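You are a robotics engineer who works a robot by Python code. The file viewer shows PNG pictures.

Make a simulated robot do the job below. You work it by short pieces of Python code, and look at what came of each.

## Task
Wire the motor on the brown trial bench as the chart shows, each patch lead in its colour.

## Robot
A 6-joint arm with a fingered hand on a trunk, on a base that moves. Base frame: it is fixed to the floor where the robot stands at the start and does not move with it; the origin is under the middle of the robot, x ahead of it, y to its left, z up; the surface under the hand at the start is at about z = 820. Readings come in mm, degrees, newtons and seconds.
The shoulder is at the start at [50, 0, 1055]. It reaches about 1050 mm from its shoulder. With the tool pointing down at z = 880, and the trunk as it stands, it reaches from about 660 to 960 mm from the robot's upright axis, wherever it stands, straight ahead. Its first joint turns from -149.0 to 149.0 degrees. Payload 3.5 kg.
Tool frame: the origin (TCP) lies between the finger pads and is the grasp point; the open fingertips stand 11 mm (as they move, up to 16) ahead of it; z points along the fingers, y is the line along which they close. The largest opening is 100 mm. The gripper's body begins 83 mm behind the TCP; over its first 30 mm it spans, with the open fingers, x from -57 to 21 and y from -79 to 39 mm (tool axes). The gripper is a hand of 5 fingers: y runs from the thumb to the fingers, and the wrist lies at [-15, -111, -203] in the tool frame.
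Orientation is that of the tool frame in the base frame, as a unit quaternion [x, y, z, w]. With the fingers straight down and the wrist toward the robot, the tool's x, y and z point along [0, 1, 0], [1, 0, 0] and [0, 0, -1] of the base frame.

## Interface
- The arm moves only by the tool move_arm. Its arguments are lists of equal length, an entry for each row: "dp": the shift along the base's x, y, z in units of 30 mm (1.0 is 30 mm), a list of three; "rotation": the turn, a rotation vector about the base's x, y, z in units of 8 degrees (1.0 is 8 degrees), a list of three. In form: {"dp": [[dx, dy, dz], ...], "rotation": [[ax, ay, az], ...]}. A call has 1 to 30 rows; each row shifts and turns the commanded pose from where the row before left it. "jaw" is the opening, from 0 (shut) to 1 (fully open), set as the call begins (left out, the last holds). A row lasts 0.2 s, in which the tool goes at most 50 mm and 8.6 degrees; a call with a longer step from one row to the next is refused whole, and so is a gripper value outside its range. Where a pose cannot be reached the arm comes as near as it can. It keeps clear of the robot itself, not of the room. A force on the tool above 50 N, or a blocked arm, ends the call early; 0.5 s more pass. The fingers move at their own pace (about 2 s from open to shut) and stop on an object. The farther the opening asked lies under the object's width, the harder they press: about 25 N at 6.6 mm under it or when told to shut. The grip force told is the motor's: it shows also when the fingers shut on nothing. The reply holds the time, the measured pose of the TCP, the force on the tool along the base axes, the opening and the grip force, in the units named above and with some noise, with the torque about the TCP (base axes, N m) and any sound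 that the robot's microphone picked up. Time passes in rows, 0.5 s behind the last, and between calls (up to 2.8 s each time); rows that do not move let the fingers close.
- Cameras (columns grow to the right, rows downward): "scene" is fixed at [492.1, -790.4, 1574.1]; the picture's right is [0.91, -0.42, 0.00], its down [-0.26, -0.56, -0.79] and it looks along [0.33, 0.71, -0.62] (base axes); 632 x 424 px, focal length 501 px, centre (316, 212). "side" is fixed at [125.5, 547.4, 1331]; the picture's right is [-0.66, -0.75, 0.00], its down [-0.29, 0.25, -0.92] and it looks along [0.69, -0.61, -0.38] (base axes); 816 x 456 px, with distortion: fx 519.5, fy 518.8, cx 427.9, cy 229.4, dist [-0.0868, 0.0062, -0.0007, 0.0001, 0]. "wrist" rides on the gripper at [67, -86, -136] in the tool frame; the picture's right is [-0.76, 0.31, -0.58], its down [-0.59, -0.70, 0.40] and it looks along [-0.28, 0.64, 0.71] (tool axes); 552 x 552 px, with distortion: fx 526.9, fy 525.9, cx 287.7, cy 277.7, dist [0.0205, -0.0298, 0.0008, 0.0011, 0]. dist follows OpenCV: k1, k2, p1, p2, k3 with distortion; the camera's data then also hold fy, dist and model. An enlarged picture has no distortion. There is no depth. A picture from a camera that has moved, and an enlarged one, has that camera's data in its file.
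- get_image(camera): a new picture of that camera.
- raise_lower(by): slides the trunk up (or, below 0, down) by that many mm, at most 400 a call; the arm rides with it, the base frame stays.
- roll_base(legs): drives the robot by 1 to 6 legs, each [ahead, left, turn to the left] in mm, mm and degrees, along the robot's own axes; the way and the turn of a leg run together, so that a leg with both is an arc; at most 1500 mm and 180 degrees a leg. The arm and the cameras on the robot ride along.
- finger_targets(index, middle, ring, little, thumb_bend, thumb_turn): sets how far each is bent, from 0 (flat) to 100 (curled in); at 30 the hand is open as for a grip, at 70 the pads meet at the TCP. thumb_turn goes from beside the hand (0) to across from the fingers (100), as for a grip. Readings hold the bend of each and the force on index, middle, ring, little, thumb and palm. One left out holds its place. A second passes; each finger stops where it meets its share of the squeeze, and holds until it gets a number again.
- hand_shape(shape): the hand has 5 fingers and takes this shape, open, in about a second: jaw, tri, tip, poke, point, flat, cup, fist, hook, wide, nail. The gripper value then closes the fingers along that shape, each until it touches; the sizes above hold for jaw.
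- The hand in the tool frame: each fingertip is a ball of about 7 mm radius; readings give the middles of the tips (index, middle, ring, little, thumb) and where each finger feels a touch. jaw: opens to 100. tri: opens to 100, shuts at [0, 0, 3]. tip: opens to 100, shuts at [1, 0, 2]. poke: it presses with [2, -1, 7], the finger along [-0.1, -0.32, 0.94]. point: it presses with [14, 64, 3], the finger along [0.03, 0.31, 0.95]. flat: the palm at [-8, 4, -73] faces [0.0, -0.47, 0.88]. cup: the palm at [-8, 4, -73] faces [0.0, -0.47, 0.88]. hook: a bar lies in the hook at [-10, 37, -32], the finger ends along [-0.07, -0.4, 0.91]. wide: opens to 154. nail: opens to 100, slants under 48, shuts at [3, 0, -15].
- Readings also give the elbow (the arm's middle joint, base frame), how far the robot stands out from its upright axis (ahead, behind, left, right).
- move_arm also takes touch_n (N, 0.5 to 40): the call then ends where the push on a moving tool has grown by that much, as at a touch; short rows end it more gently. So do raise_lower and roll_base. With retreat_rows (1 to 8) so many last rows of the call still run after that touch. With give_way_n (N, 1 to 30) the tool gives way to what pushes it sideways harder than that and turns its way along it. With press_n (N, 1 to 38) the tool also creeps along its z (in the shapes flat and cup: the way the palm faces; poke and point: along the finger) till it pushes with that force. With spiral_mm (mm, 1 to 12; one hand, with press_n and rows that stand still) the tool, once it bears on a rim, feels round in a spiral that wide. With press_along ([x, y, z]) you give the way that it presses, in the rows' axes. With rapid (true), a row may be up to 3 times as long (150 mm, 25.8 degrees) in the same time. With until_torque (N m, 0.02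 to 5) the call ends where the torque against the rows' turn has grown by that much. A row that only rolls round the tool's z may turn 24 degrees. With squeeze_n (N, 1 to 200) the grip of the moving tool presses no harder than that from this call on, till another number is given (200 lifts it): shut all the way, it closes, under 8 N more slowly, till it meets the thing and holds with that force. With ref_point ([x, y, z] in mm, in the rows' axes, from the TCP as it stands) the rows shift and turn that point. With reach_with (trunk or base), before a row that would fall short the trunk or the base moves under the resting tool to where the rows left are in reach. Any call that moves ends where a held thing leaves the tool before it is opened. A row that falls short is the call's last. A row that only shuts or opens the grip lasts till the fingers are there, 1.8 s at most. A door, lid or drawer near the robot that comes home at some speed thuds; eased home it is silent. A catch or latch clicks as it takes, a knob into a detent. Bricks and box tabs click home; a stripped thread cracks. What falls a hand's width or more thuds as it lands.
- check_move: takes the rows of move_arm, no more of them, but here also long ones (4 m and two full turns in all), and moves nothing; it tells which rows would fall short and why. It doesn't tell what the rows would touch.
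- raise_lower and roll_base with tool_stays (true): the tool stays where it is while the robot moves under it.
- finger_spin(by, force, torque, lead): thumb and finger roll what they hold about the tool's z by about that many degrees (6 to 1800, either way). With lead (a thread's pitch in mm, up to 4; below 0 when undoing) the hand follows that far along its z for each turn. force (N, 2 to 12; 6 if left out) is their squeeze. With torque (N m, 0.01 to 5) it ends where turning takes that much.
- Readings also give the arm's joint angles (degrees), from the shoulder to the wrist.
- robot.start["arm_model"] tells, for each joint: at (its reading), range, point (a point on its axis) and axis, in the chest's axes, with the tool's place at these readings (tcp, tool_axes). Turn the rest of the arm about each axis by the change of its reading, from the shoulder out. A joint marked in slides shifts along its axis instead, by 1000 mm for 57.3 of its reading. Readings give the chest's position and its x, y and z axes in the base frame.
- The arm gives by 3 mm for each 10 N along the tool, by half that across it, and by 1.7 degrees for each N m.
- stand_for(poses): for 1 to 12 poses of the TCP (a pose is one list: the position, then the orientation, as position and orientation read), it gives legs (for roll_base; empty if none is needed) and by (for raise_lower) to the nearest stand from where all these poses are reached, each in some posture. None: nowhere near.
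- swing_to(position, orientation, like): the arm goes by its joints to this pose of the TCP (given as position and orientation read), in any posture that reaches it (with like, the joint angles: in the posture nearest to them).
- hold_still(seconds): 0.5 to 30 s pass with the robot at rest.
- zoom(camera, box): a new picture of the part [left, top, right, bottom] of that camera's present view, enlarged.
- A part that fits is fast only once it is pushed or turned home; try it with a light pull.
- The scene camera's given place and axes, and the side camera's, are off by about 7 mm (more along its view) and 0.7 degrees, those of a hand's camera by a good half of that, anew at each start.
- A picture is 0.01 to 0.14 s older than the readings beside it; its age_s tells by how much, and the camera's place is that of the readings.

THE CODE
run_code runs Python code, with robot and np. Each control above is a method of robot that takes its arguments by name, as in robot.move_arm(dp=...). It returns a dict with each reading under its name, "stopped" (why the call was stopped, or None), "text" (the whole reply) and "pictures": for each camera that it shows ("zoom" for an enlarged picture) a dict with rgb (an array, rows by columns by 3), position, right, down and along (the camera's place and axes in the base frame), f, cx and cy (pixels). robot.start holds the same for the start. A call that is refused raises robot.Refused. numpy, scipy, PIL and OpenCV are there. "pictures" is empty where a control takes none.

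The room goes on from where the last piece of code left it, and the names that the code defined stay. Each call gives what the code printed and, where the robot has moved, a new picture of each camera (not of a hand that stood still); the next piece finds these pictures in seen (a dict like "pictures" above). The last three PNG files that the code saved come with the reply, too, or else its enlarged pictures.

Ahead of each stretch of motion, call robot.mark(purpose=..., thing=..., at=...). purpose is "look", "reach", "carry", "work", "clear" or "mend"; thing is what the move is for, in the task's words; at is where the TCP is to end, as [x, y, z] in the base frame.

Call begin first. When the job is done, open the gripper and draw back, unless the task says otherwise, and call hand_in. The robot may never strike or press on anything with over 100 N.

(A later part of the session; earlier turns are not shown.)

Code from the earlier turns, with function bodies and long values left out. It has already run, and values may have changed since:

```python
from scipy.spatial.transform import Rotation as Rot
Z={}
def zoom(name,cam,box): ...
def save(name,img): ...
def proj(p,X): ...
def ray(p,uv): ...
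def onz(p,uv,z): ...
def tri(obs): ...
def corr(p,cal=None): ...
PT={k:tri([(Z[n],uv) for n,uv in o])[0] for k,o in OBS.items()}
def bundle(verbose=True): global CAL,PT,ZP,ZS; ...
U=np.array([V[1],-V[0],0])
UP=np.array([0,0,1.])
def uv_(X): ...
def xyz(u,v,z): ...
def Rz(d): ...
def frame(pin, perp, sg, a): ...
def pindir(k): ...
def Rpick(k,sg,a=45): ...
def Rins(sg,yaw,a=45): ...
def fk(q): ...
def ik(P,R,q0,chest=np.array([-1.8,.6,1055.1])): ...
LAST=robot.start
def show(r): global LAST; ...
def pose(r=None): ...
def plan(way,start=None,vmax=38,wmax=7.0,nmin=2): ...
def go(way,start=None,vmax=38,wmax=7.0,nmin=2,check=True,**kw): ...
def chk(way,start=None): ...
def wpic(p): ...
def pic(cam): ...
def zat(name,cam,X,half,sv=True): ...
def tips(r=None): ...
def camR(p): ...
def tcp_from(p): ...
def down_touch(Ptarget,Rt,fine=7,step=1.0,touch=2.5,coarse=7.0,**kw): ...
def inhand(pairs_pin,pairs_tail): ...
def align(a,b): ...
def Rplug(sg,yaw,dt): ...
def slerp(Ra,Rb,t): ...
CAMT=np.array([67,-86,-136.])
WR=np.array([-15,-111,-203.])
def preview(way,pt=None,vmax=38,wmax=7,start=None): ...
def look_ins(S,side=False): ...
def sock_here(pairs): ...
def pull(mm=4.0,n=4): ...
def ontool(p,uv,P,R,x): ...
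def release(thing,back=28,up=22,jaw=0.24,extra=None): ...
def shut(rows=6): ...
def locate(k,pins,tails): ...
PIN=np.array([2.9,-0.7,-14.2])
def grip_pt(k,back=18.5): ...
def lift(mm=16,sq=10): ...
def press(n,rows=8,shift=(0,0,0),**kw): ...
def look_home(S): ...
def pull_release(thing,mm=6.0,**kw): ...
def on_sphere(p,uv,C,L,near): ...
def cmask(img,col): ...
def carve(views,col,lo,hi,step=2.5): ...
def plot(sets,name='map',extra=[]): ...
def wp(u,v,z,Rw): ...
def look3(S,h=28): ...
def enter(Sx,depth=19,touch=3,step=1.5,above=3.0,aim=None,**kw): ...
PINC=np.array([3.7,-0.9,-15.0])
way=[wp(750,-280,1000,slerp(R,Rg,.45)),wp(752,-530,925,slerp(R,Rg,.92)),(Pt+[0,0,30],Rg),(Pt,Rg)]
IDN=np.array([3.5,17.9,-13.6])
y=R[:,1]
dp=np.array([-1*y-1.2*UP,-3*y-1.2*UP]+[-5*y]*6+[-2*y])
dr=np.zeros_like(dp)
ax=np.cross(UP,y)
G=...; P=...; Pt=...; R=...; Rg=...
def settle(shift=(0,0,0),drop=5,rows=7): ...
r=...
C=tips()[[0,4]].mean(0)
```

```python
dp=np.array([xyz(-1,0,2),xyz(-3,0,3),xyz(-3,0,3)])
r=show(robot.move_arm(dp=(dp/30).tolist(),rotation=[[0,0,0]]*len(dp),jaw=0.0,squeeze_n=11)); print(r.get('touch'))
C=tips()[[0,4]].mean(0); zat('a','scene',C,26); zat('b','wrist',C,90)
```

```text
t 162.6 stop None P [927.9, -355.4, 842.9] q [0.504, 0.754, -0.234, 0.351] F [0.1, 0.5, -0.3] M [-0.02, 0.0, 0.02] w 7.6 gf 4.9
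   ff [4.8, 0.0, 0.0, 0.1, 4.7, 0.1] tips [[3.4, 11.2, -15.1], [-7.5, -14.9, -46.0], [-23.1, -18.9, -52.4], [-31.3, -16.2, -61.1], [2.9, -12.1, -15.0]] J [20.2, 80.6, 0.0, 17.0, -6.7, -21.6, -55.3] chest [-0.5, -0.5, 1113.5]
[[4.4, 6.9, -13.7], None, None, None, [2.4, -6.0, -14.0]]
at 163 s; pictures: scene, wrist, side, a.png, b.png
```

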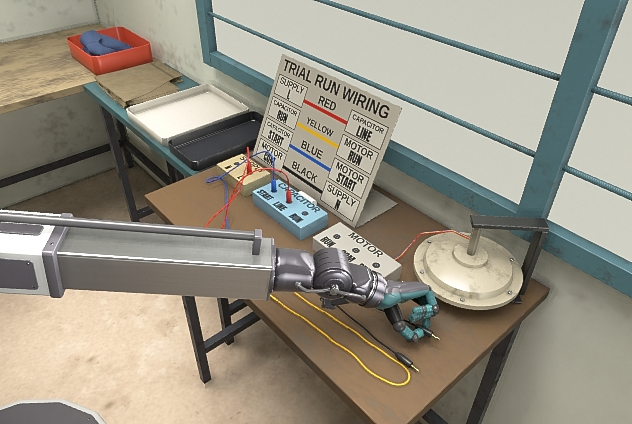

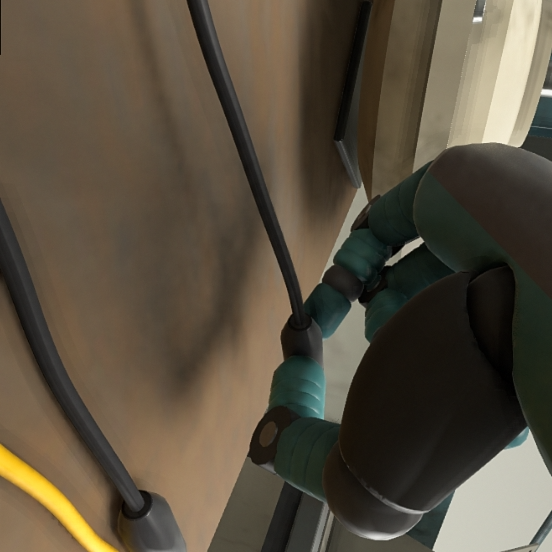

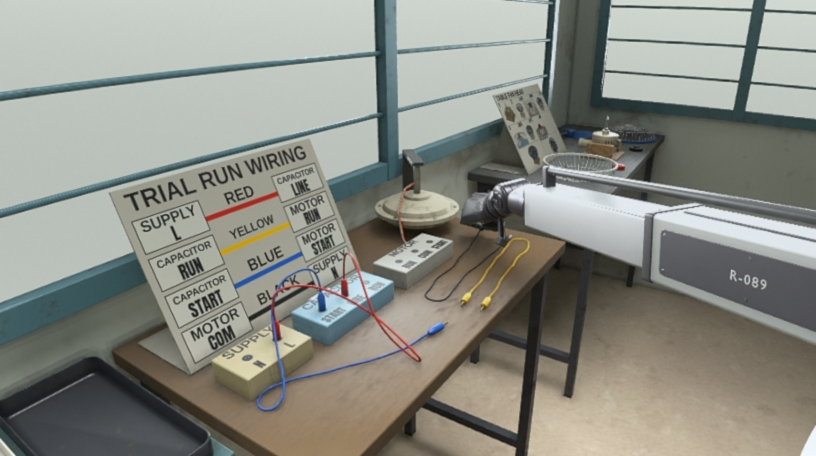

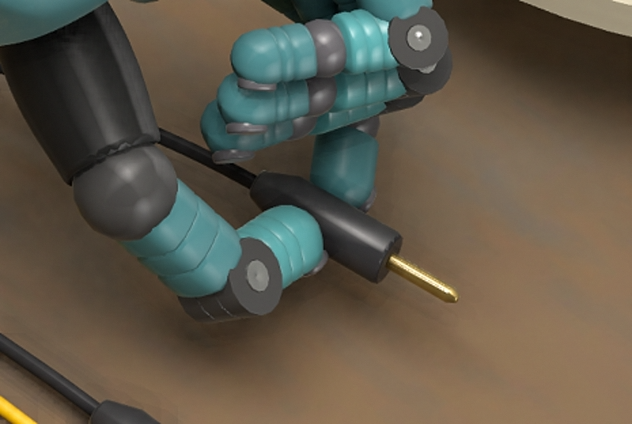

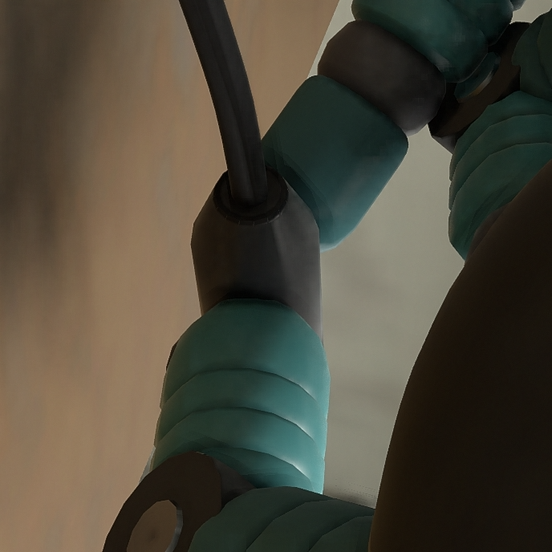

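```python
dp=np.array([xyz(-2,0,1),xyz(-2,0,1),xyz(-1,0,1)])
r=show(robot.move_arm(dp=(dp/30).tolist(),rotation=[[0,0,0]]*len(dp),jaw=0.035,squeeze_n=11)); print(r.get('touch'),r['bend'])
C=tips()[[0,4]].mean(0); zat('a','scene',C,26); zat('b','wrist',C,90)
```

```text
t 163.5 stop None P [922.6, -357.0, 847.7] q [0.504, 0.754, -0.234, 0.351] F [-0.4, 0.3, -1.1] M [-0.07, 0.04, -0.02] w 7.7 gf 5.1
   ff [4.7, 0.0, 0.0, 0.1, 4.8, 0.0] tips [[3.4, 11.2, -15.1], [-7.5, -14.9, -46.0], [-23.1, -18.9, -52.4], [-31.3, -16.2, -61.1], [2.9, -12.1, -15.0]] J [20.4, 80.8, 0.0, 16.7, -6.1, -21.8, -56.1] chest [-0.5, -0.6, 1113.5]
[[4.0, 6.1, -13.9], None, None, None, [2.9, -5.9, -14.2]] [76.0, 100.0, 100.0, 100.0, 47.0, 100.0]
at 164 s; pictures: scene, wrist, side, a.png, b.png
```

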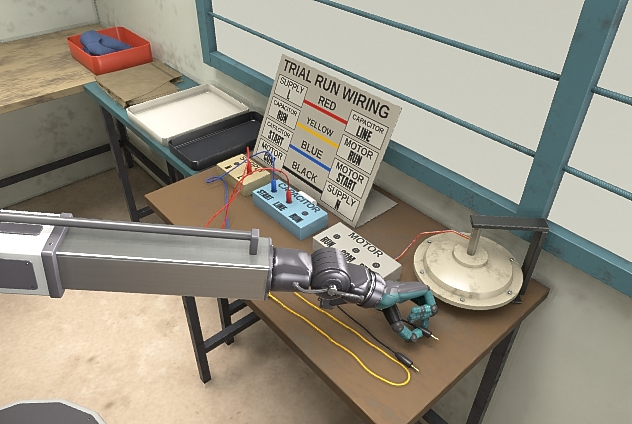

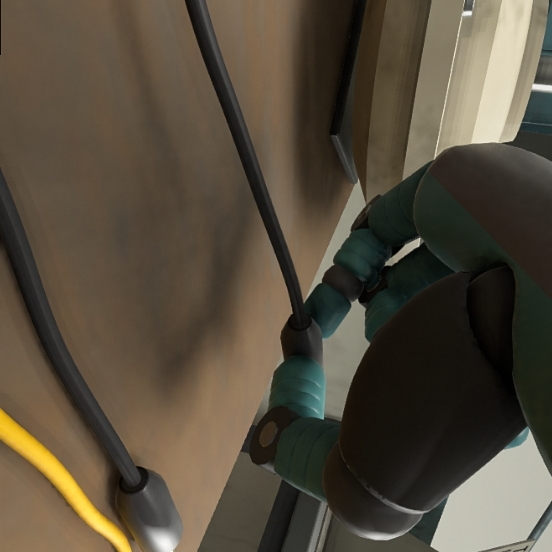

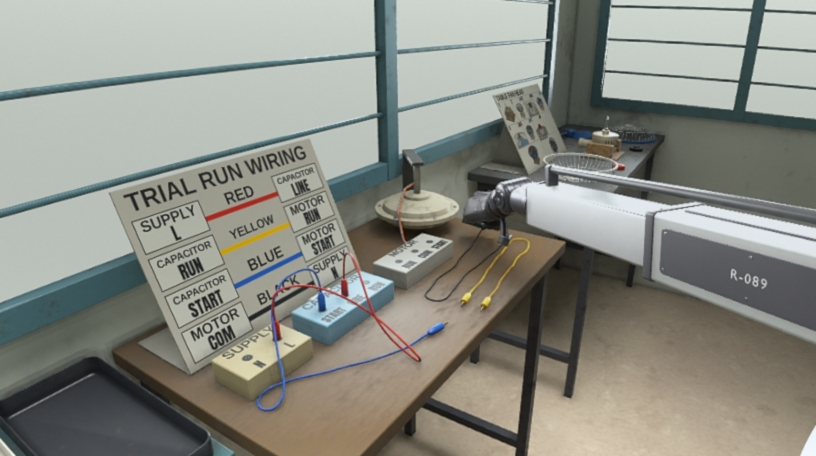

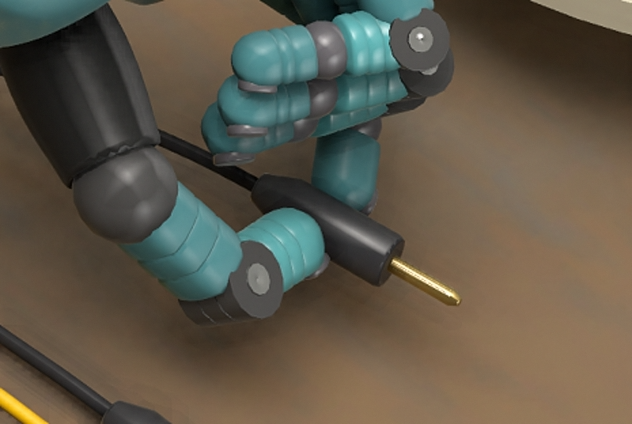

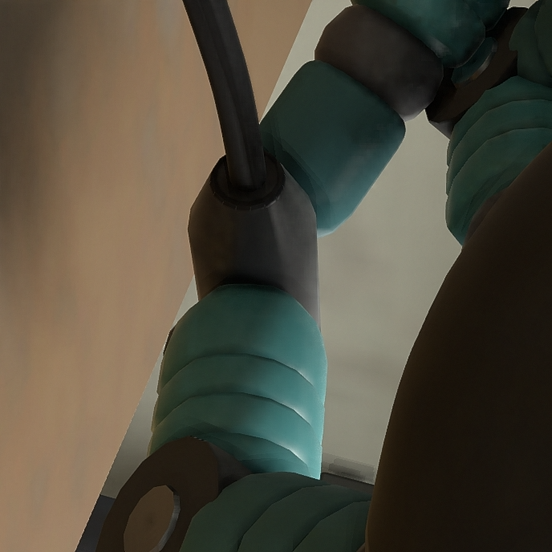

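```python
P,R=pose()
Tl,e=tri([(corr(Z['a']),(255,184)),(corr(Z['b']),(247,184))]); print('tail',uv_(Tl),e,(Tl-P)@R)
X=on_sphere(Z['a'],(460,302),Tl,51.7,Tl+52*pindir('K1')); pt=(X-P)@R; dt=(X-Tl)@R/np.linalg.norm(X-Tl); print(uv_(X),pt,dt,'axis at 18',pt-34*dt)
CAPS=[((3.5,11,-17),(4,24,-26),7.5),((4,24,-26),(5,46,-38),8.5),((5,46,-38),(8,35,-78),9),
((-10,30,-80),(-10,32,-32),9),((-10,32,-32),(-8,-15,-46),8),((-28,27,-80),(-27,28,-35),9),((-27,28,-35),(-23,-19,-53),8),((-45,22,-82),(-43,20,-44),8.5),((-43,20,-44),(-32,-17,-61),7.5),
((3,-12,-17),(3,-35,-21),8.5),((3,-35,-21),(0,-50,-50),10),((0,-50,-50),(0,-40,-95),16),
((5,25,-85),(0,-40,-122),17),((-18,22,-88),(-15,-45,-125),19),((-42,18,-88),(-32,-42,-122),17),((-15,-50,-125),(-15,-100,-190),33),((-15,-111,-203),(-15,-112,-204),48)]
def segd(p1,q1,p2,q2):
    t=np.linspace(0,1,25)[:,None]; A=p2+(q2-p2)*t; d=q1-p1; s=np.clip((A-p1)@d/(d@d),0,1)[:,None]; return np.linalg.norm(A-(p1+s*d),axis=1).min()
def vis(X,cam,P,R):
    c=corr({**robot.start['pictures'][cam],'cam':cam})['position']; m=min(segd(X,c,P+R@np.array(a),P+R@np.array(b))-r for a,b,r in CAPS)
    W=P+R@WR; sh=np.array(LAST['chest position'])+50*W*[1,1,0]/np.hypot(*W[:2]); d=(sh-W)/np.linalg.norm(sh-W)
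    return min(m,segd(X,c,W+d*60,W+d*450)-62)
def vistab(S,sg,yaws,h=14):
    for yaw in yaws:
        Ri=Rplug(sg,yaw,dt); Pe=S+[0,0,h]-Ri@pt
        print(yaw,{c:(round(vis(S+[0,0,h],c,Pe,Ri)),round(vis(Pe+Ri@(pt-52*dt),c,Pe,Ri))) for c in('scene','side')},ik(Pe,Ri,np.array(LAST['joint angles']),np.array(LAST['chest position']))[[3,4,5,6]].round())
vistab(PT['cSTART'],-1,[-8],20); vistab(PT['mCOM'],-1,range(-30,91,10))
```

```text
tail [ 781.73 -571.87  852.68] [np.float64(0.005731049430190684), np.float64(0.005731049430095987)] [ 14.83  -1.27 -25.34]
[ 790.55 -622.81  852.68] [-18.41   1.92  14.13] [-0.64  0.06  0.76] axis at 18 [  3.45  -0.18 -11.83]
-8 {'scene': (2, 3), 'side': (7, -15)} [ 11. -47. -65. 132.]
-30 {'scene': (-3, 10), 'side': (14, -21)} [ 16. -48. -66. 133.]
-20 {'scene': (-3, 8), 'side': (21, -8)} [ 14. -45. -58. 124.]
-10 {'scene': (-6, 2), 'side': (22, -13)} [ 13. -39. -50. 113.]
0 {'scene': (-2, -6), 'side': (19, -12)} [ 13. -31. -43. 100.]
10 {'scene': (-3, -12), 'side': (17, -6)} [ 12. -19. -37.  82.]
20 {'scene': (-8, -15), 'side': (15, 1)} [ 12.  -3. -35.  61.]
30 {'scene': (-8, -16), 'side': (15, 9)} [ 13.  13. -36.  40.]
40 {'scene': (-13, -15), 'side': (17, 9)} [ 14.  26. -40.  22.]
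50 {'scene': (-16, -15), 'side': (21, 9)} [ 15.  36. -47.   7.]
60 {'scene': (-14, -15), 'side': (24, 9)} [ 16.  42. -54.  -4.]
70 {'scene': (-15, -19), 'side': (25, 10)} [ 18.  46. -62. -13.]
80 {'scene': (-30, -34), 'side': (26, 10)} [ 19.  49. -70. -21.]
90 {'scene': (-33, -32), 'side': (27, 10)} [ 21.  50. -78. -28.]
at 164 s; pictures: none, as the robot has not moved
```

```python
S=PT['mCOM']; Ri=Rplug(-1,35,dt); Pe=S+[0,0,13]-Ri@pt
P,R=pose()
for f in (.2,.3,.4,.5,.6,.7,.8):
    Pw,Rw=wp(775+50*f,-580+215*f,min(935,880+110*f),slerp(R,Ri,f))
    print(f,{c:(round(vis(Pw+Rw@pt,c,Pw,Rw)),round(vis(Pw+Rw@(pt-52*dt),c,Pw,Rw))) for c in('scene','side')},uv_(Pw+Rw@pt).round(),uv_(Pw+Rw@CAMT).round())
```

```text
0.2 {'scene': (32, -1), 'side': (-6, 10)} [ 786. -570.  890.] [ 702. -410.  958.]
0.3 {'scene': (31, -5), 'side': (-7, 10)} [ 789. -547.  896.] [ 714. -391.  984.]
0.4 {'scene': (31, -7), 'side': (-3, 10)} [ 793. -522.  903.] [ 725. -375. 1008.]
0.5 {'scene': (27, -5), 'side': (-1, 10)} [ 797. -497.  909.] [ 735. -361. 1033.]
0.6 {'scene': (19, -6), 'side': (2, 10)} [ 802. -471.  906.] [ 743. -350. 1045.]
0.7 {'scene': (10, -16), 'side': (6, 10)} [ 807. -445.  903.] [ 749. -340. 1055.]
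0.8 {'scene': (1, -14), 'side': (10, 10)} [ 813. -418.  901.] [ 753. -332. 1064.]
at 164 s; pictures: none, as the robot has not moved
```

```python
way=[wp(778,-572,885,slerp(R,Ri,.12)),wp(790,-505,925,slerp(R,Ri,.45)),wp(812,-425,930,slerp(R,Ri,.7))]
r=go(way,vmax=18,wmax=5.5,jaw=0.0); print(r.get('touch'))
def look_hand():
    P,R=pose(); C=P+R@(pt-24*dt)
    zat('a','scene',C,26); zat('b','wrist',C,95); zat('c','side',C,24)
    for n in 'abc': print(n,'pin,face,tail',proj(corr(Z[n]),[P+R@pt,P+R@(pt-18*dt),P+R@(pt-52*dt)]).round(1).tolist())
look_hand()
```

```text
t 167.1 stop None P [900.9, -181.2, 914.0] q [0.817, 0.559, 0.141, -0.011] F [-0.8, 0.0, 0.1] M [0.03, 0.02, -0.01] w 7.5 gf 5.6
   ff [4.8, 0.1, 0.0, 0.0, 4.9, 0.0] tips [[3.4, 11.2, -15.1], [-7.5, -14.9, -46.0], [-23.1, -18.9, -52.4], [-31.3, -16.2, -61.1], [2.9, -12.1, -15.0]] J [15.2, 88.3, 0.0, 14.1, 9.4, -42.1, 6.6] chest [-0.5, -0.3, 1113.5]
   rows 16 err [-0.32  0.44 -1.77] [-0.2   0.25  0.02]
[[3.8, 5.4, -13.1], None, None, None, [2.5, -5.9, -14.8]]
a pin,face,tail [[333.4, 305.3], [320.3, 235.5], [295.2, 102.3]]
b pin,face,tail [[286.7, 372.1], [278.9, 302.2], [260.2, 136.1]]
c pin,face,tail [[441.1, 297.9], [415.9, 244.3], [367.1, 140.1]]
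at 167 s; pictures: scene, wrist, side, a.png, b.png, c.png
```

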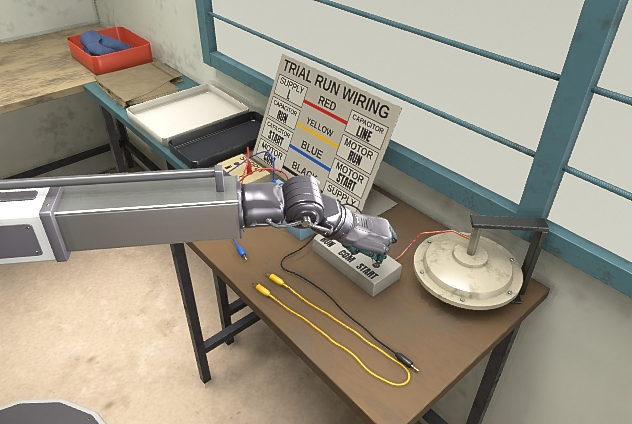

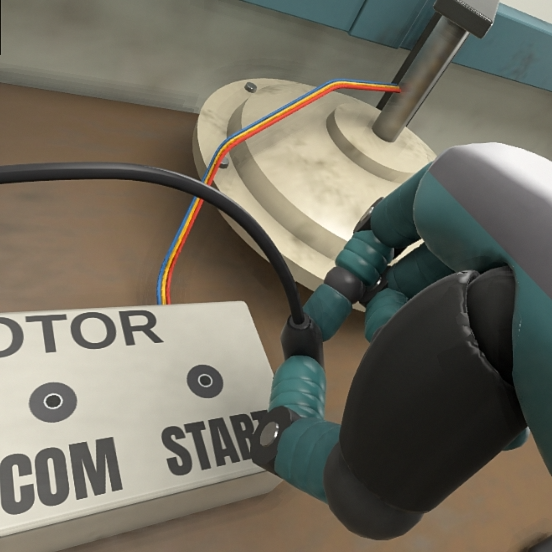

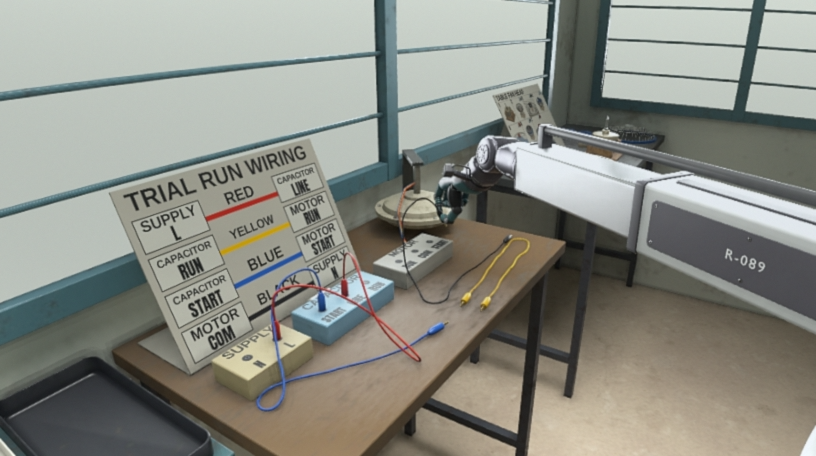

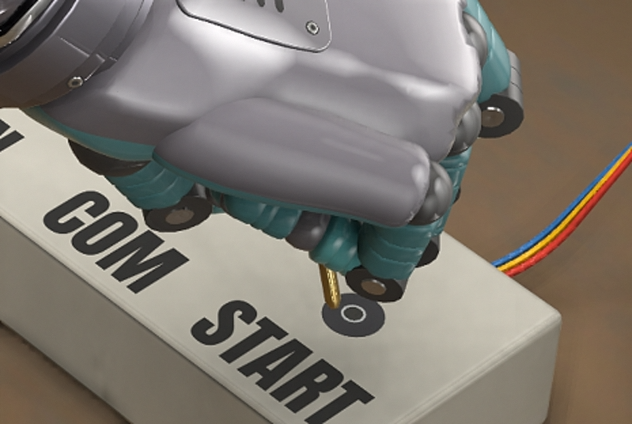

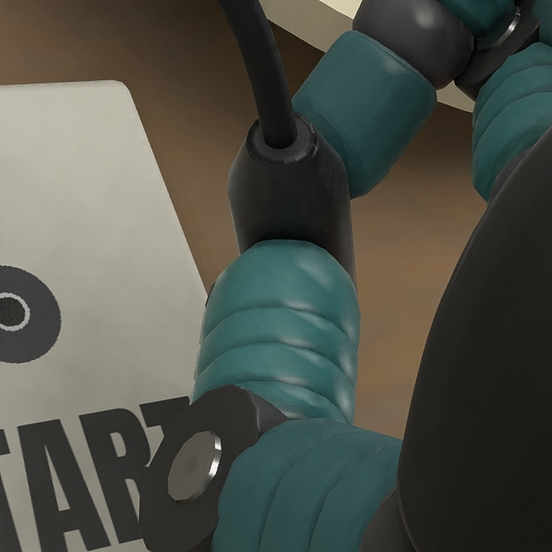

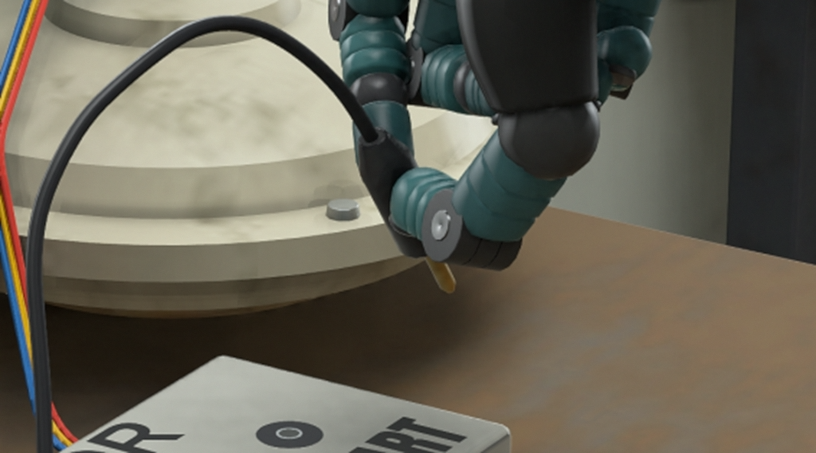

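```python
Pw,Rw=tcp_from(Z['b']); P,R=pose(); print(Pw-P,np.degrees(Rot.from_matrix(Rw@R.T).as_rotvec()))
for n in ['w1','w2','g2w','wf']:
    a,b=tcp_from(Z[n]); print(n,a-Z[n]['tcp'],np.degrees(Rot.from_matrix(b@Z[n]['R'].T).as_rotvec()))
pt0,dt0=pt.copy(),dt.copy()
pt,dt=inhand([('a',(336,307)),('c',(452,292))],[('b',(283,141)),('c',(372,137))])
print('START by wrist',uv_(onz(corr(Z['b']),(10,314),ZS)),uv_(PT['mSTART']))
```

```text
[-1.49 -1.76  0.14] [0.18 0.22 0.1 ]
w1 [-0.22 -0.34  0.33] [ 0.1  -0.07  0.06]
w2 [-0.15 -2.24 -0.37] [-0.12  0.01  0.16]
g2w [ 0.2  -0.31 -1.59] [0.04 0.15 0.04]
wf [-0.01  1.01 -1.32] [0.02 0.08 0.2 ]
pin [ 807.37 -441.59  897.65] [0.33 0.33] tail [ 815.09 -418.21  941.98] [0.4 0.4] len 50.7 dir uvz [-0.15 -0.46 -0.87] | tool pin [-20.5    2.07  12.15] dir [-0.66  0.04  0.75]
START by wrist [ 839.41 -422.24  860.93] [ 839.54 -421.36  860.94]
at 167 s; pictures: none, as the robot has not moved
```

```python
_pose=pose
SET={'clock':None}
def pose(r=None):
    if r is not None: return _pose(r)
    if SET['clock']==LAST['clock']: return SET['P'].copy(),SET['R'].copy()
    return _pose()
def sync():
    p=dict(robot.get_image(camera='wrist')['pictures']['wrist']); P,R=tcp_from(p); P0_,R0_=_pose()
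    SET.update(clock=LAST['clock'],P=P,R=slerp(R0_,R,.5)); print('   settled by',P-P0_)
sync()
pt,dt=inhand([('a',(336,307)),('c',(452,292))],[('b',(283,141)),('c',(372,137))])
Ri=Rplug(-1,35,dt); Pe=S+[0,0,10]-Ri@pt
P,R=pose()
r=go([(Pe+xyz(-5,-12,16),slerp(R,Ri,.85)),(Pe,Ri)],vmax=15,wmax=5); print(r.get('touch'))
sync(); look3(S,25)
```

```text
settled by [-1.49 -1.76  0.14]
pin [ 807.37 -441.59  897.65] [0.33 0.33] tail [ 815.09 -418.21  941.98] [0.4 0.4] len 50.7 dir uvz [-0.15 -0.46 -0.87] | tool pin [-18.44   2.79  12.89] dir [-0.66  0.05  0.75]
t 169.4 stop None P [909.7, -106.8, 893.8] q [0.846, 0.398, 0.31, -0.171] F [1.0, -0.1, 0.2] M [0.01, 0.0, 0.01] w 7.5 gf 5.2
   ff [4.8, 0.0, 0.0, 0.1, 4.8, 0.0] tips [[3.4, 11.2, -15.1], [-7.5, -14.9, -46.0], [-23.1, -18.9, -52.4], [-31.3, -16.2, -61.1], [2.9, -12.1, -15.0]] J [12.7, 84.2, 0.0, 13.1, 22.3, -36.1, 28.9] chest [-0.5, -0.3, 1113.5]
   rows 9 err [0.6  0.44 0.9 ] [-0.07 -0.15  0.09]
[[3.7, 6.2, -14.1], None, None, None, [3.9, -6.5, -14.0]]
   settled by [-0.28  0.23 -0.61]
a sock,pin,tail [[311.1, 274.0], [313.1, 247.0], [322.7, 114.4]]
b sock,pin,tail [[285.2, 360.2], [276.6, 327.0], [252.3, 114.2]]
c sock,pin,tail [[409.0, 300.3], [406.4, 269.9], [405.2, 111.7]]
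at 169 s; pictures: scene, wrist, side, a.png, b.png, c.png
```

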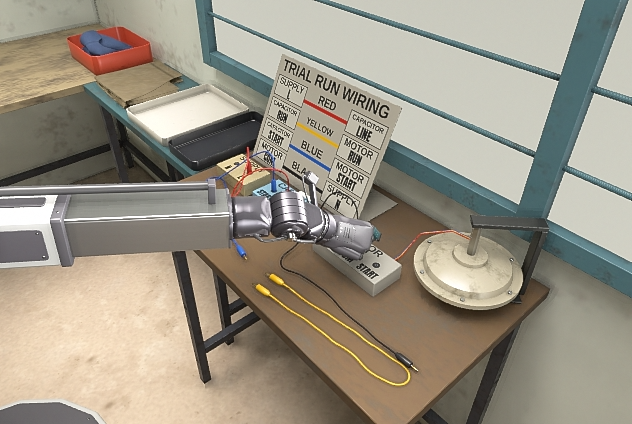

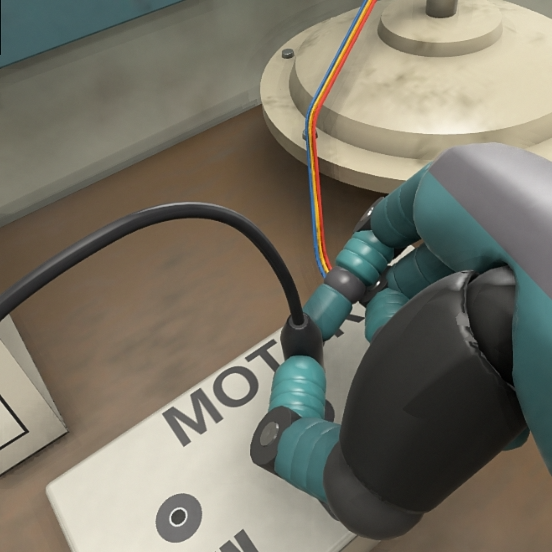

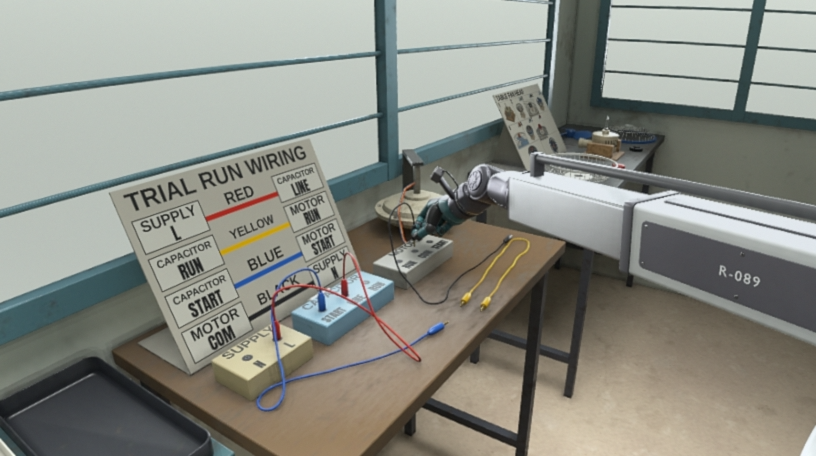

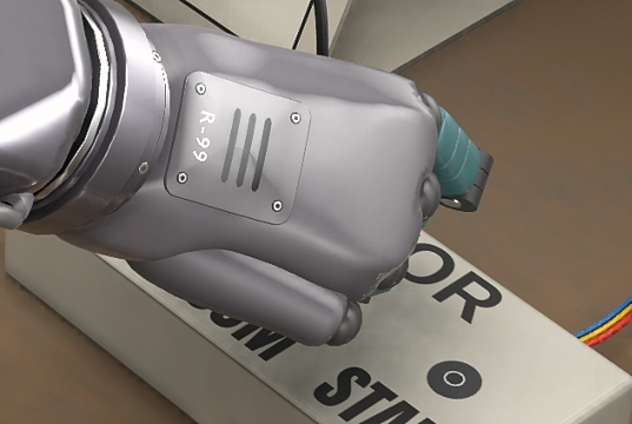

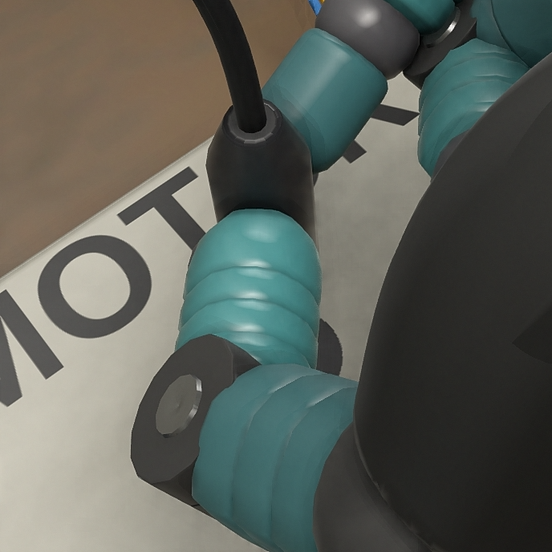

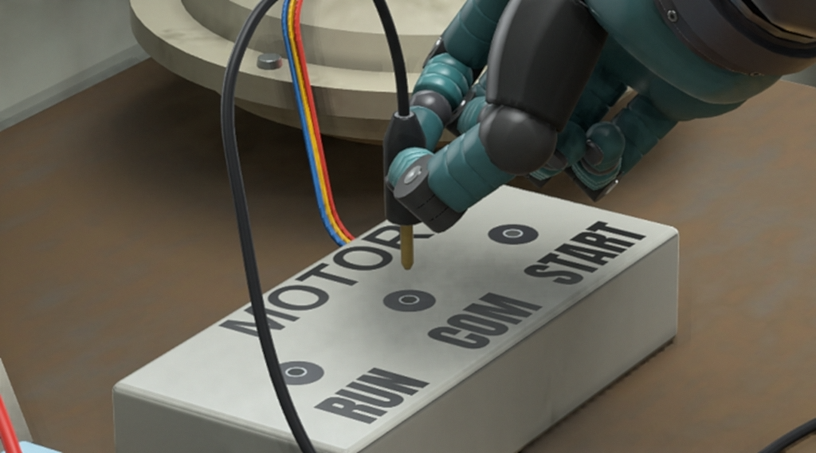

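```python
Sx=PT['mCOM'].copy()
robot.mark(purpose='work',thing='black patch lead into MOTOR COM',at=(pose()[0]+[0,0,-28]).tolist())
r=enter(Sx,touch=2.5)
sync(); look3(S,22)
```

```text
t 172.2 stop stopped in row 12: the force on the tool changed by as much as was asked; the commanded pose now lies on the row's line, as far along as the tool got P [909.9, -105.7, 876.3] q [0.846, 0.398, 0.31, -0.171] F [0.2, 0.2, -0.6] M [0.0, -0.01, 0.0] w 7.0 gf 6.8
   ff [6.4, 0.0, 0.1, 0.1, 6.5, 0.0] tips [[3.4, 11.2, -15.1], [-8.4, -14.8, -48.0], [-23.3, -19.7, -54.6], [-32.0, -16.6, -61.9], [2.9, -12.1, -15.0]] J [12.7, 82.9, 0.0, 13.2, 23.0, -34.9, 28.0] chest [-0.5, -0.2, 1113.5]
   pin vs socket [ 1.25  1.21 -6.6 ] touch [[3.4, 7.2, -14.2], None, None, None, [2.1, -6.3, -12.8]] []
   settled by [-0.47 -0.59  0.86]
a sock,pin,tail [[311.8, 266.3], [310.4, 278.1], [319.9, 147.9]]
b sock,pin,tail [[284.8, 359.0], [280.0, 378.3], [255.8, 165.9]]
c sock,pin,tail [[409.0, 291.8], [406.1, 309.3], [404.8, 152.9]]
at 172 s; pictures: scene, wrist, side, a.png, b.png, c.png
```

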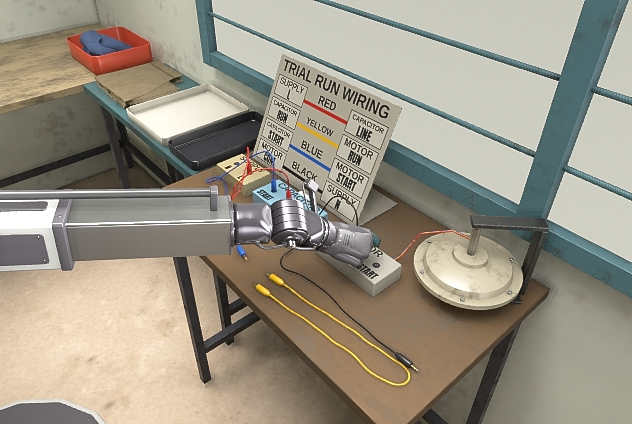

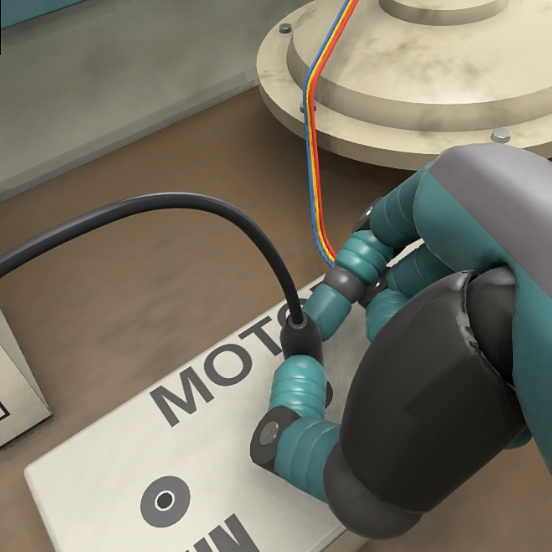

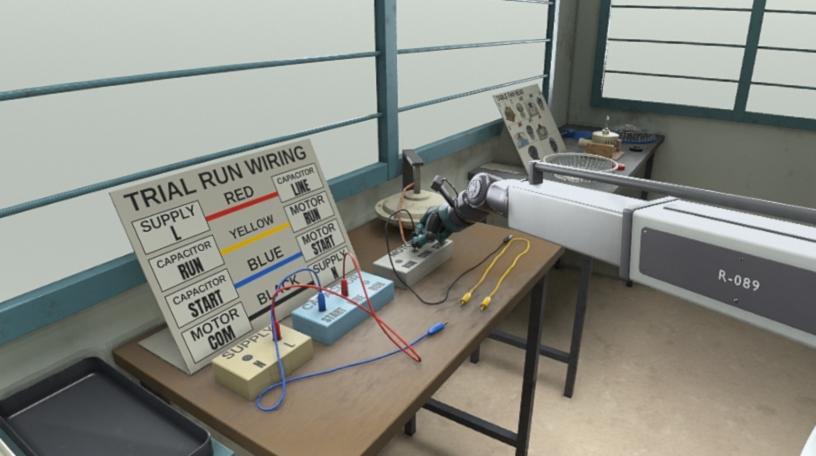

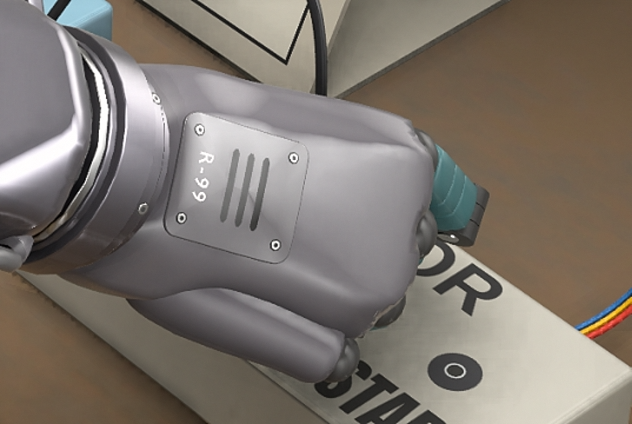

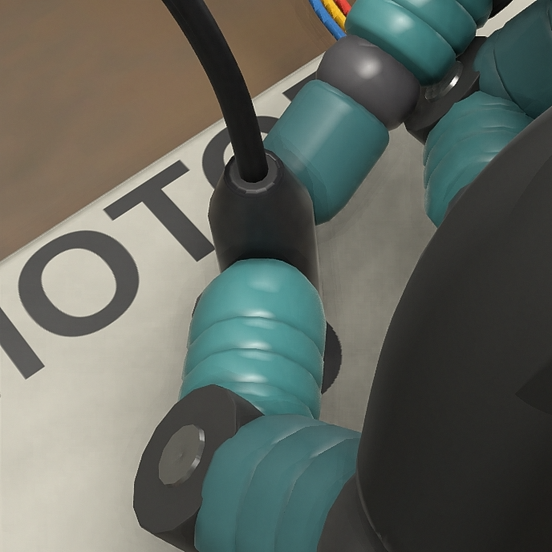

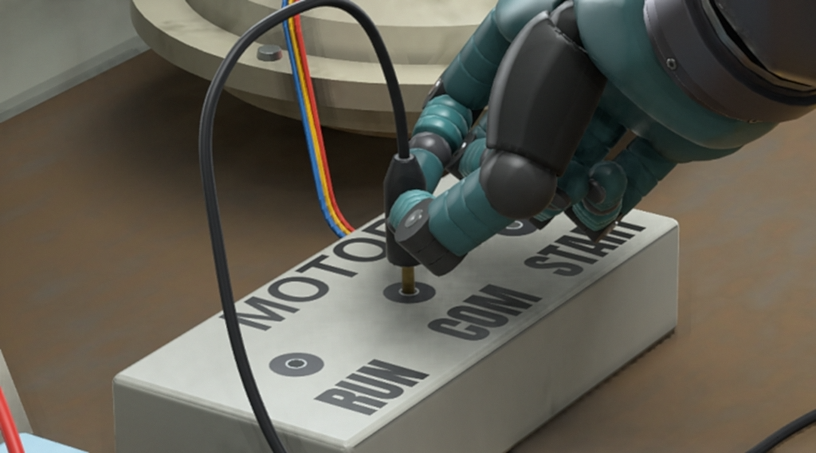

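```python
P,R=pose()
for nm,t in [('little',(-47.8,12.8,-39.5)),('littleC',(-43,20,-44)),('ringC',(-27,28,-35)),('pinch',PINC)]: print(nm,uv_(P+R@np.array(t)))
for yy in (13,20,27): a=None; q=corr(Z['c']); d=ray(q,(598,242))@R; o=(q['position']-P)@R; a=o+d*(yy-o[1])/d[1]; print(yy,a,uv_(P+R@a))
def press_stage(n,rows,sq,gain=0.22,extra=(0,0,0)):
    F=np.array(LAST.get('mean force',LAST['ft_force']))*.4+.6*np.array(LAST['ft_force']); sh=np.array([F[0],F[1],0])*gain+np.array(extra)
    return press(n,rows=rows,shift=sh,squeeze_n=sq,jaw=0.0)
h=R[:,2].copy();h[2]=0;h/=np.linalg.norm(h)
r=press(14,rows=5,shift=-0.4*h,squeeze_n=25,jaw=0.0)
sync(); zat('c','side',S+[0,0,20],28); zat('b','wrist',S+[0,0,20],100)
```

```text
little [ 800.2  -402.16  874.61]
littleC [ 805.01 -407.91  880.85]
ringC [ 824.39 -404.24  884.33]
pinch [ 837.52 -359.94  890.88]
13 [-52.05  13.   -39.23] [ 797.78 -403.95  871.59]
20 [-54.31  20.   -37.53] [ 801.27 -409.9   868.53]
27 [-56.56  27.   -35.84] [ 804.77 -415.84  865.46]
t 173.5 stop None P [908.5, -106.7, 869.2] q [0.846, 0.398, 0.31, -0.171] F [-0.5, 1.1, 9.5] M [0.01, 0.08, -0.01] w 6.1 gf 25.0
   ff [22.5, 0.0, 0.0, 0.0, 23.7, 0.0] tips [[4.4, 9.5, -17.1], [-8.0, -15.3, -48.7], [-23.3, -19.7, -54.6], [-32.0, -16.6, -61.9], [3.7, -12.4, -15.4]] J [12.8, 82.2, 0.0, 13.3, 23.5, -34.3, 27.5] chest [-2.0, 0.7, 1113.3]
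   dz -8.0 pin vs socket [ -0.37   0.64 -13.7 ] touch [[3.3, 6.3, -14.5], None, None, None, [2.9, -5.9, -11.1]] ['mean force: [-1.32, 0.5, 7.61]']
   settled by [ 0.16 -1.49 -0.63]
at 174 s; pictures: scene, wrist, side, c.png, b.png
```

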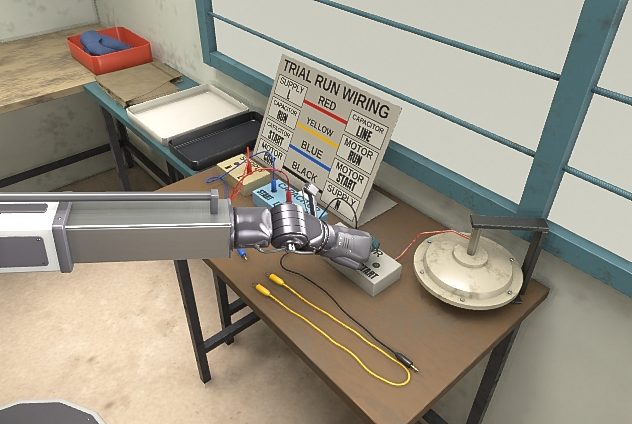

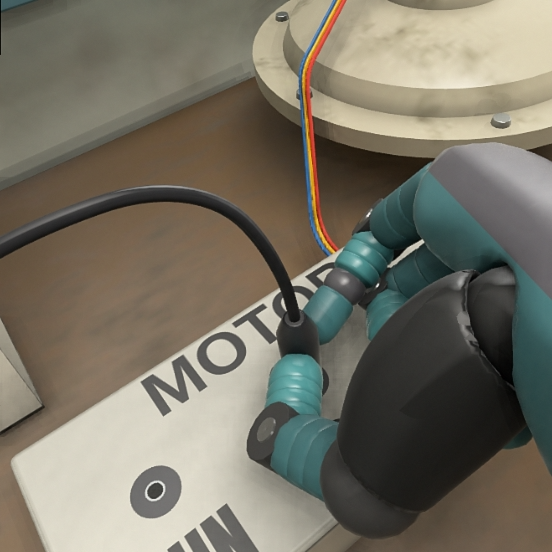

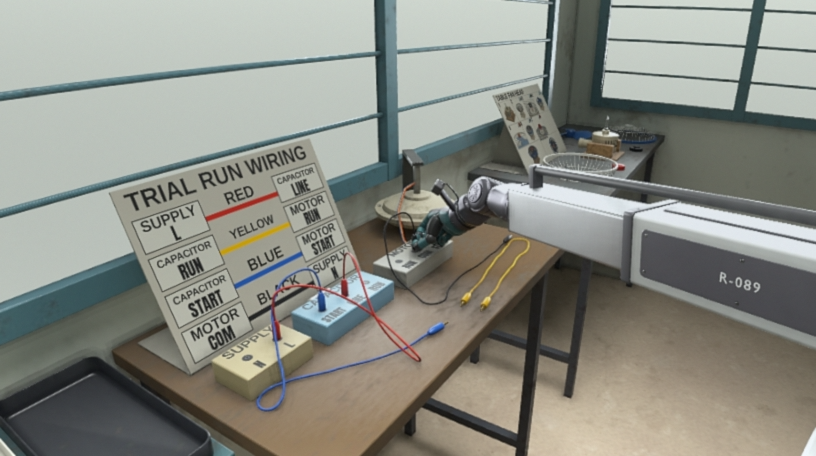

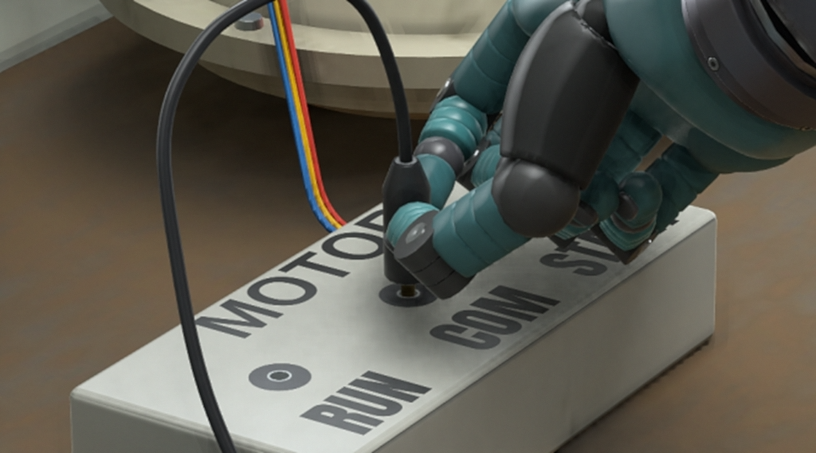

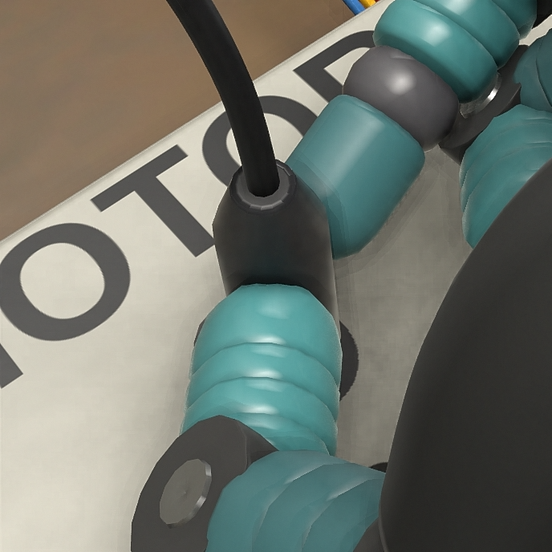

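```python
P,R=pose(); ax=R[:,1].copy(); sgn=np.sign(np.cross(ax,R@np.array([-50,15,-25.]))[2])
rows=7; dr=np.zeros((rows,3)); dr[:3]=sgn*ax*4/3; dp=np.zeros((rows,3)); z0=P[2]
r=show(robot.move_arm(dp=(dp/30).tolist(),rotation=(dr/8).tolist(),ref_point=(R@PINC).tolist(),press_n=15,press_along=[0,0,-1]))
print([l for l in r['text'].split('\n') if 'heard' in l or 'mean' in l],r.get('touch'))
sync(); P,R=pose(); print('pinch',uv_(P+R@PINC)); zat('c','side',S+[0,0,20],28); zat('b','wrist',S+[0,0,20],100)
```

```text
t 175.1 stop None P [908.9, -108.5, 866.6] q [0.857, 0.399, 0.284, -0.158] F [-2.7, -0.9, 13.8] M [0.05, 0.06, -0.02] w 6.0 gf 24.7
   ff [25.6, 0.1, 0.1, 0.0, 26.4, 0.1] tips [[4.4, 9.5, -17.1], [-8.0, -15.3, -48.7], [-23.3, -19.7, -54.6], [-32.0, -16.6, -61.9], [4.1, -11.4, -14.4]] J [12.1, 82.7, 0.0, 13.5, 17.6, -35.8, 31.0] chest [-2.5, 0.7, 1113.2]
['mean force: [-1.15, -0.63, 13.56]'] [[4.5, 6.1, -15.0], None, None, None, [2.0, -6.1, -11.1]]
   settled by [0.44 0.7  0.74]
pinch [ 837.7  -360.87  881.47]
at 175 s; pictures: scene, wrist, side, c.png, b.png
```

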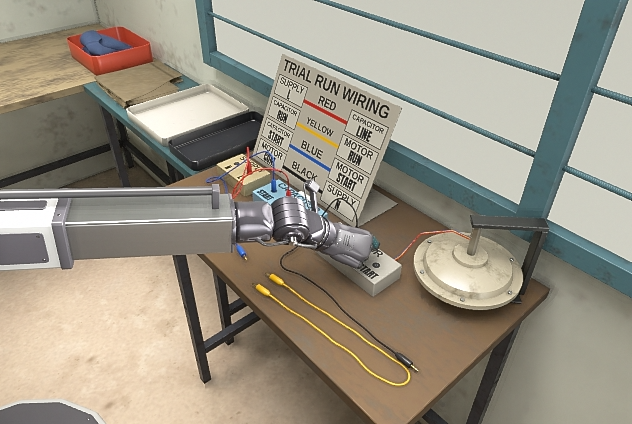

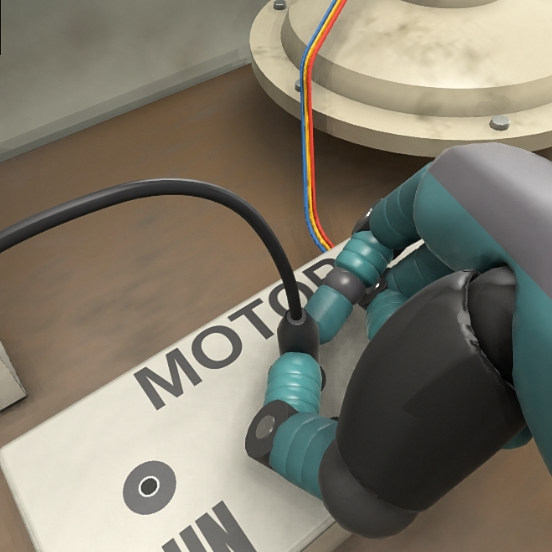

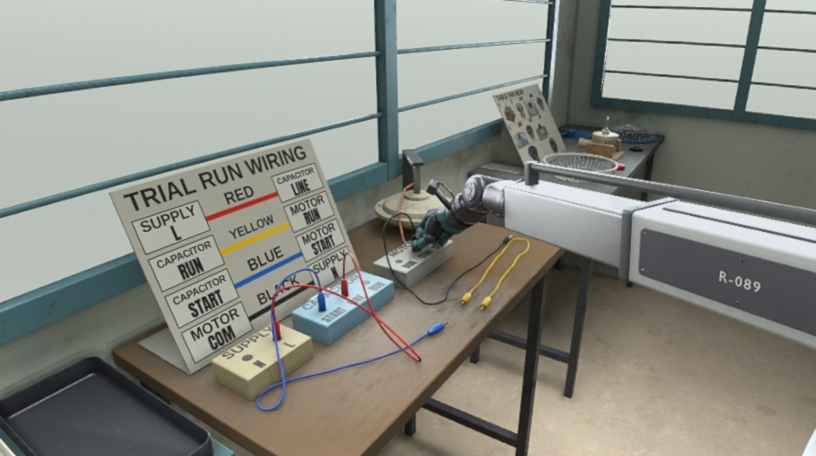

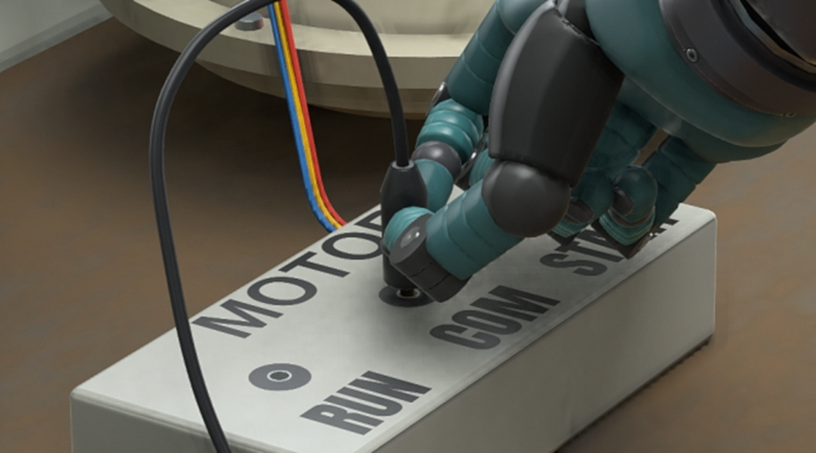

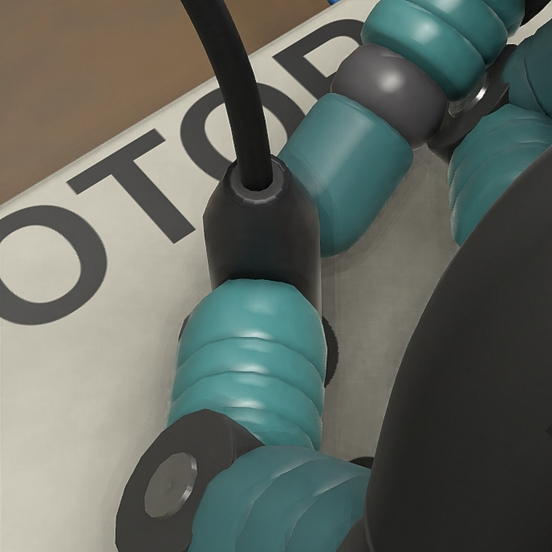

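```python
P,R=pose(); rows=6; dr=np.zeros((rows,3)); dr[:2]=-sgn*ax*1.5/2; dp=np.zeros((rows,3)); dp[:2]=np.array([-0.6,-0.3,0])/2
r=show(robot.move_arm(dp=(dp/30).tolist(),rotation=(dr/8).tolist(),ref_point=(R@PINC).tolist(),press_n=19,press_along=[0,0,-1]))
print([l for l in r['text'].split('\n') if 'heard' in l or 'mean' in l],r.get('touch'))
sync(); P,R=pose(); print('pinch',uv_(P+R@PINC)); zat('c','side',S+[0,0,20],28); zat('b','wrist',S+[0,0,20],100)
```

```text
t 176.6 stop None P [908.0, -109.8, 862.4] q [0.854, 0.398, 0.293, -0.163] F [-1.6, -0.2, 18.0] M [0.04, 0.13, 0.04] w 5.6 gf 25.3
   ff [27.5, 0.1, 0.1, 0.0, 28.8, 0.0] tips [[4.8, 9.3, -16.7], [-8.0, -15.3, -48.7], [-23.3, -19.7, -54.6], [-32.0, -16.6, -61.9], [4.1, -11.4, -14.4]] J [12.4, 82.1, 0.0, 13.4, 19.5, -35.0, 29.9] chest [-2.6, 0.6, 1112.8]
['mean force: [-1.69, -0.39, 15.14]', 'heard: snap'] [[4.9, 6.2, -14.5], None, None, None, [3.3, -6.2, -9.5]]
   settled by [-0.63  1.42 -0.41]
pinch [ 835.42 -361.05  875.99]
at 177 s; pictures: scene, wrist, side, c.png, b.png
```

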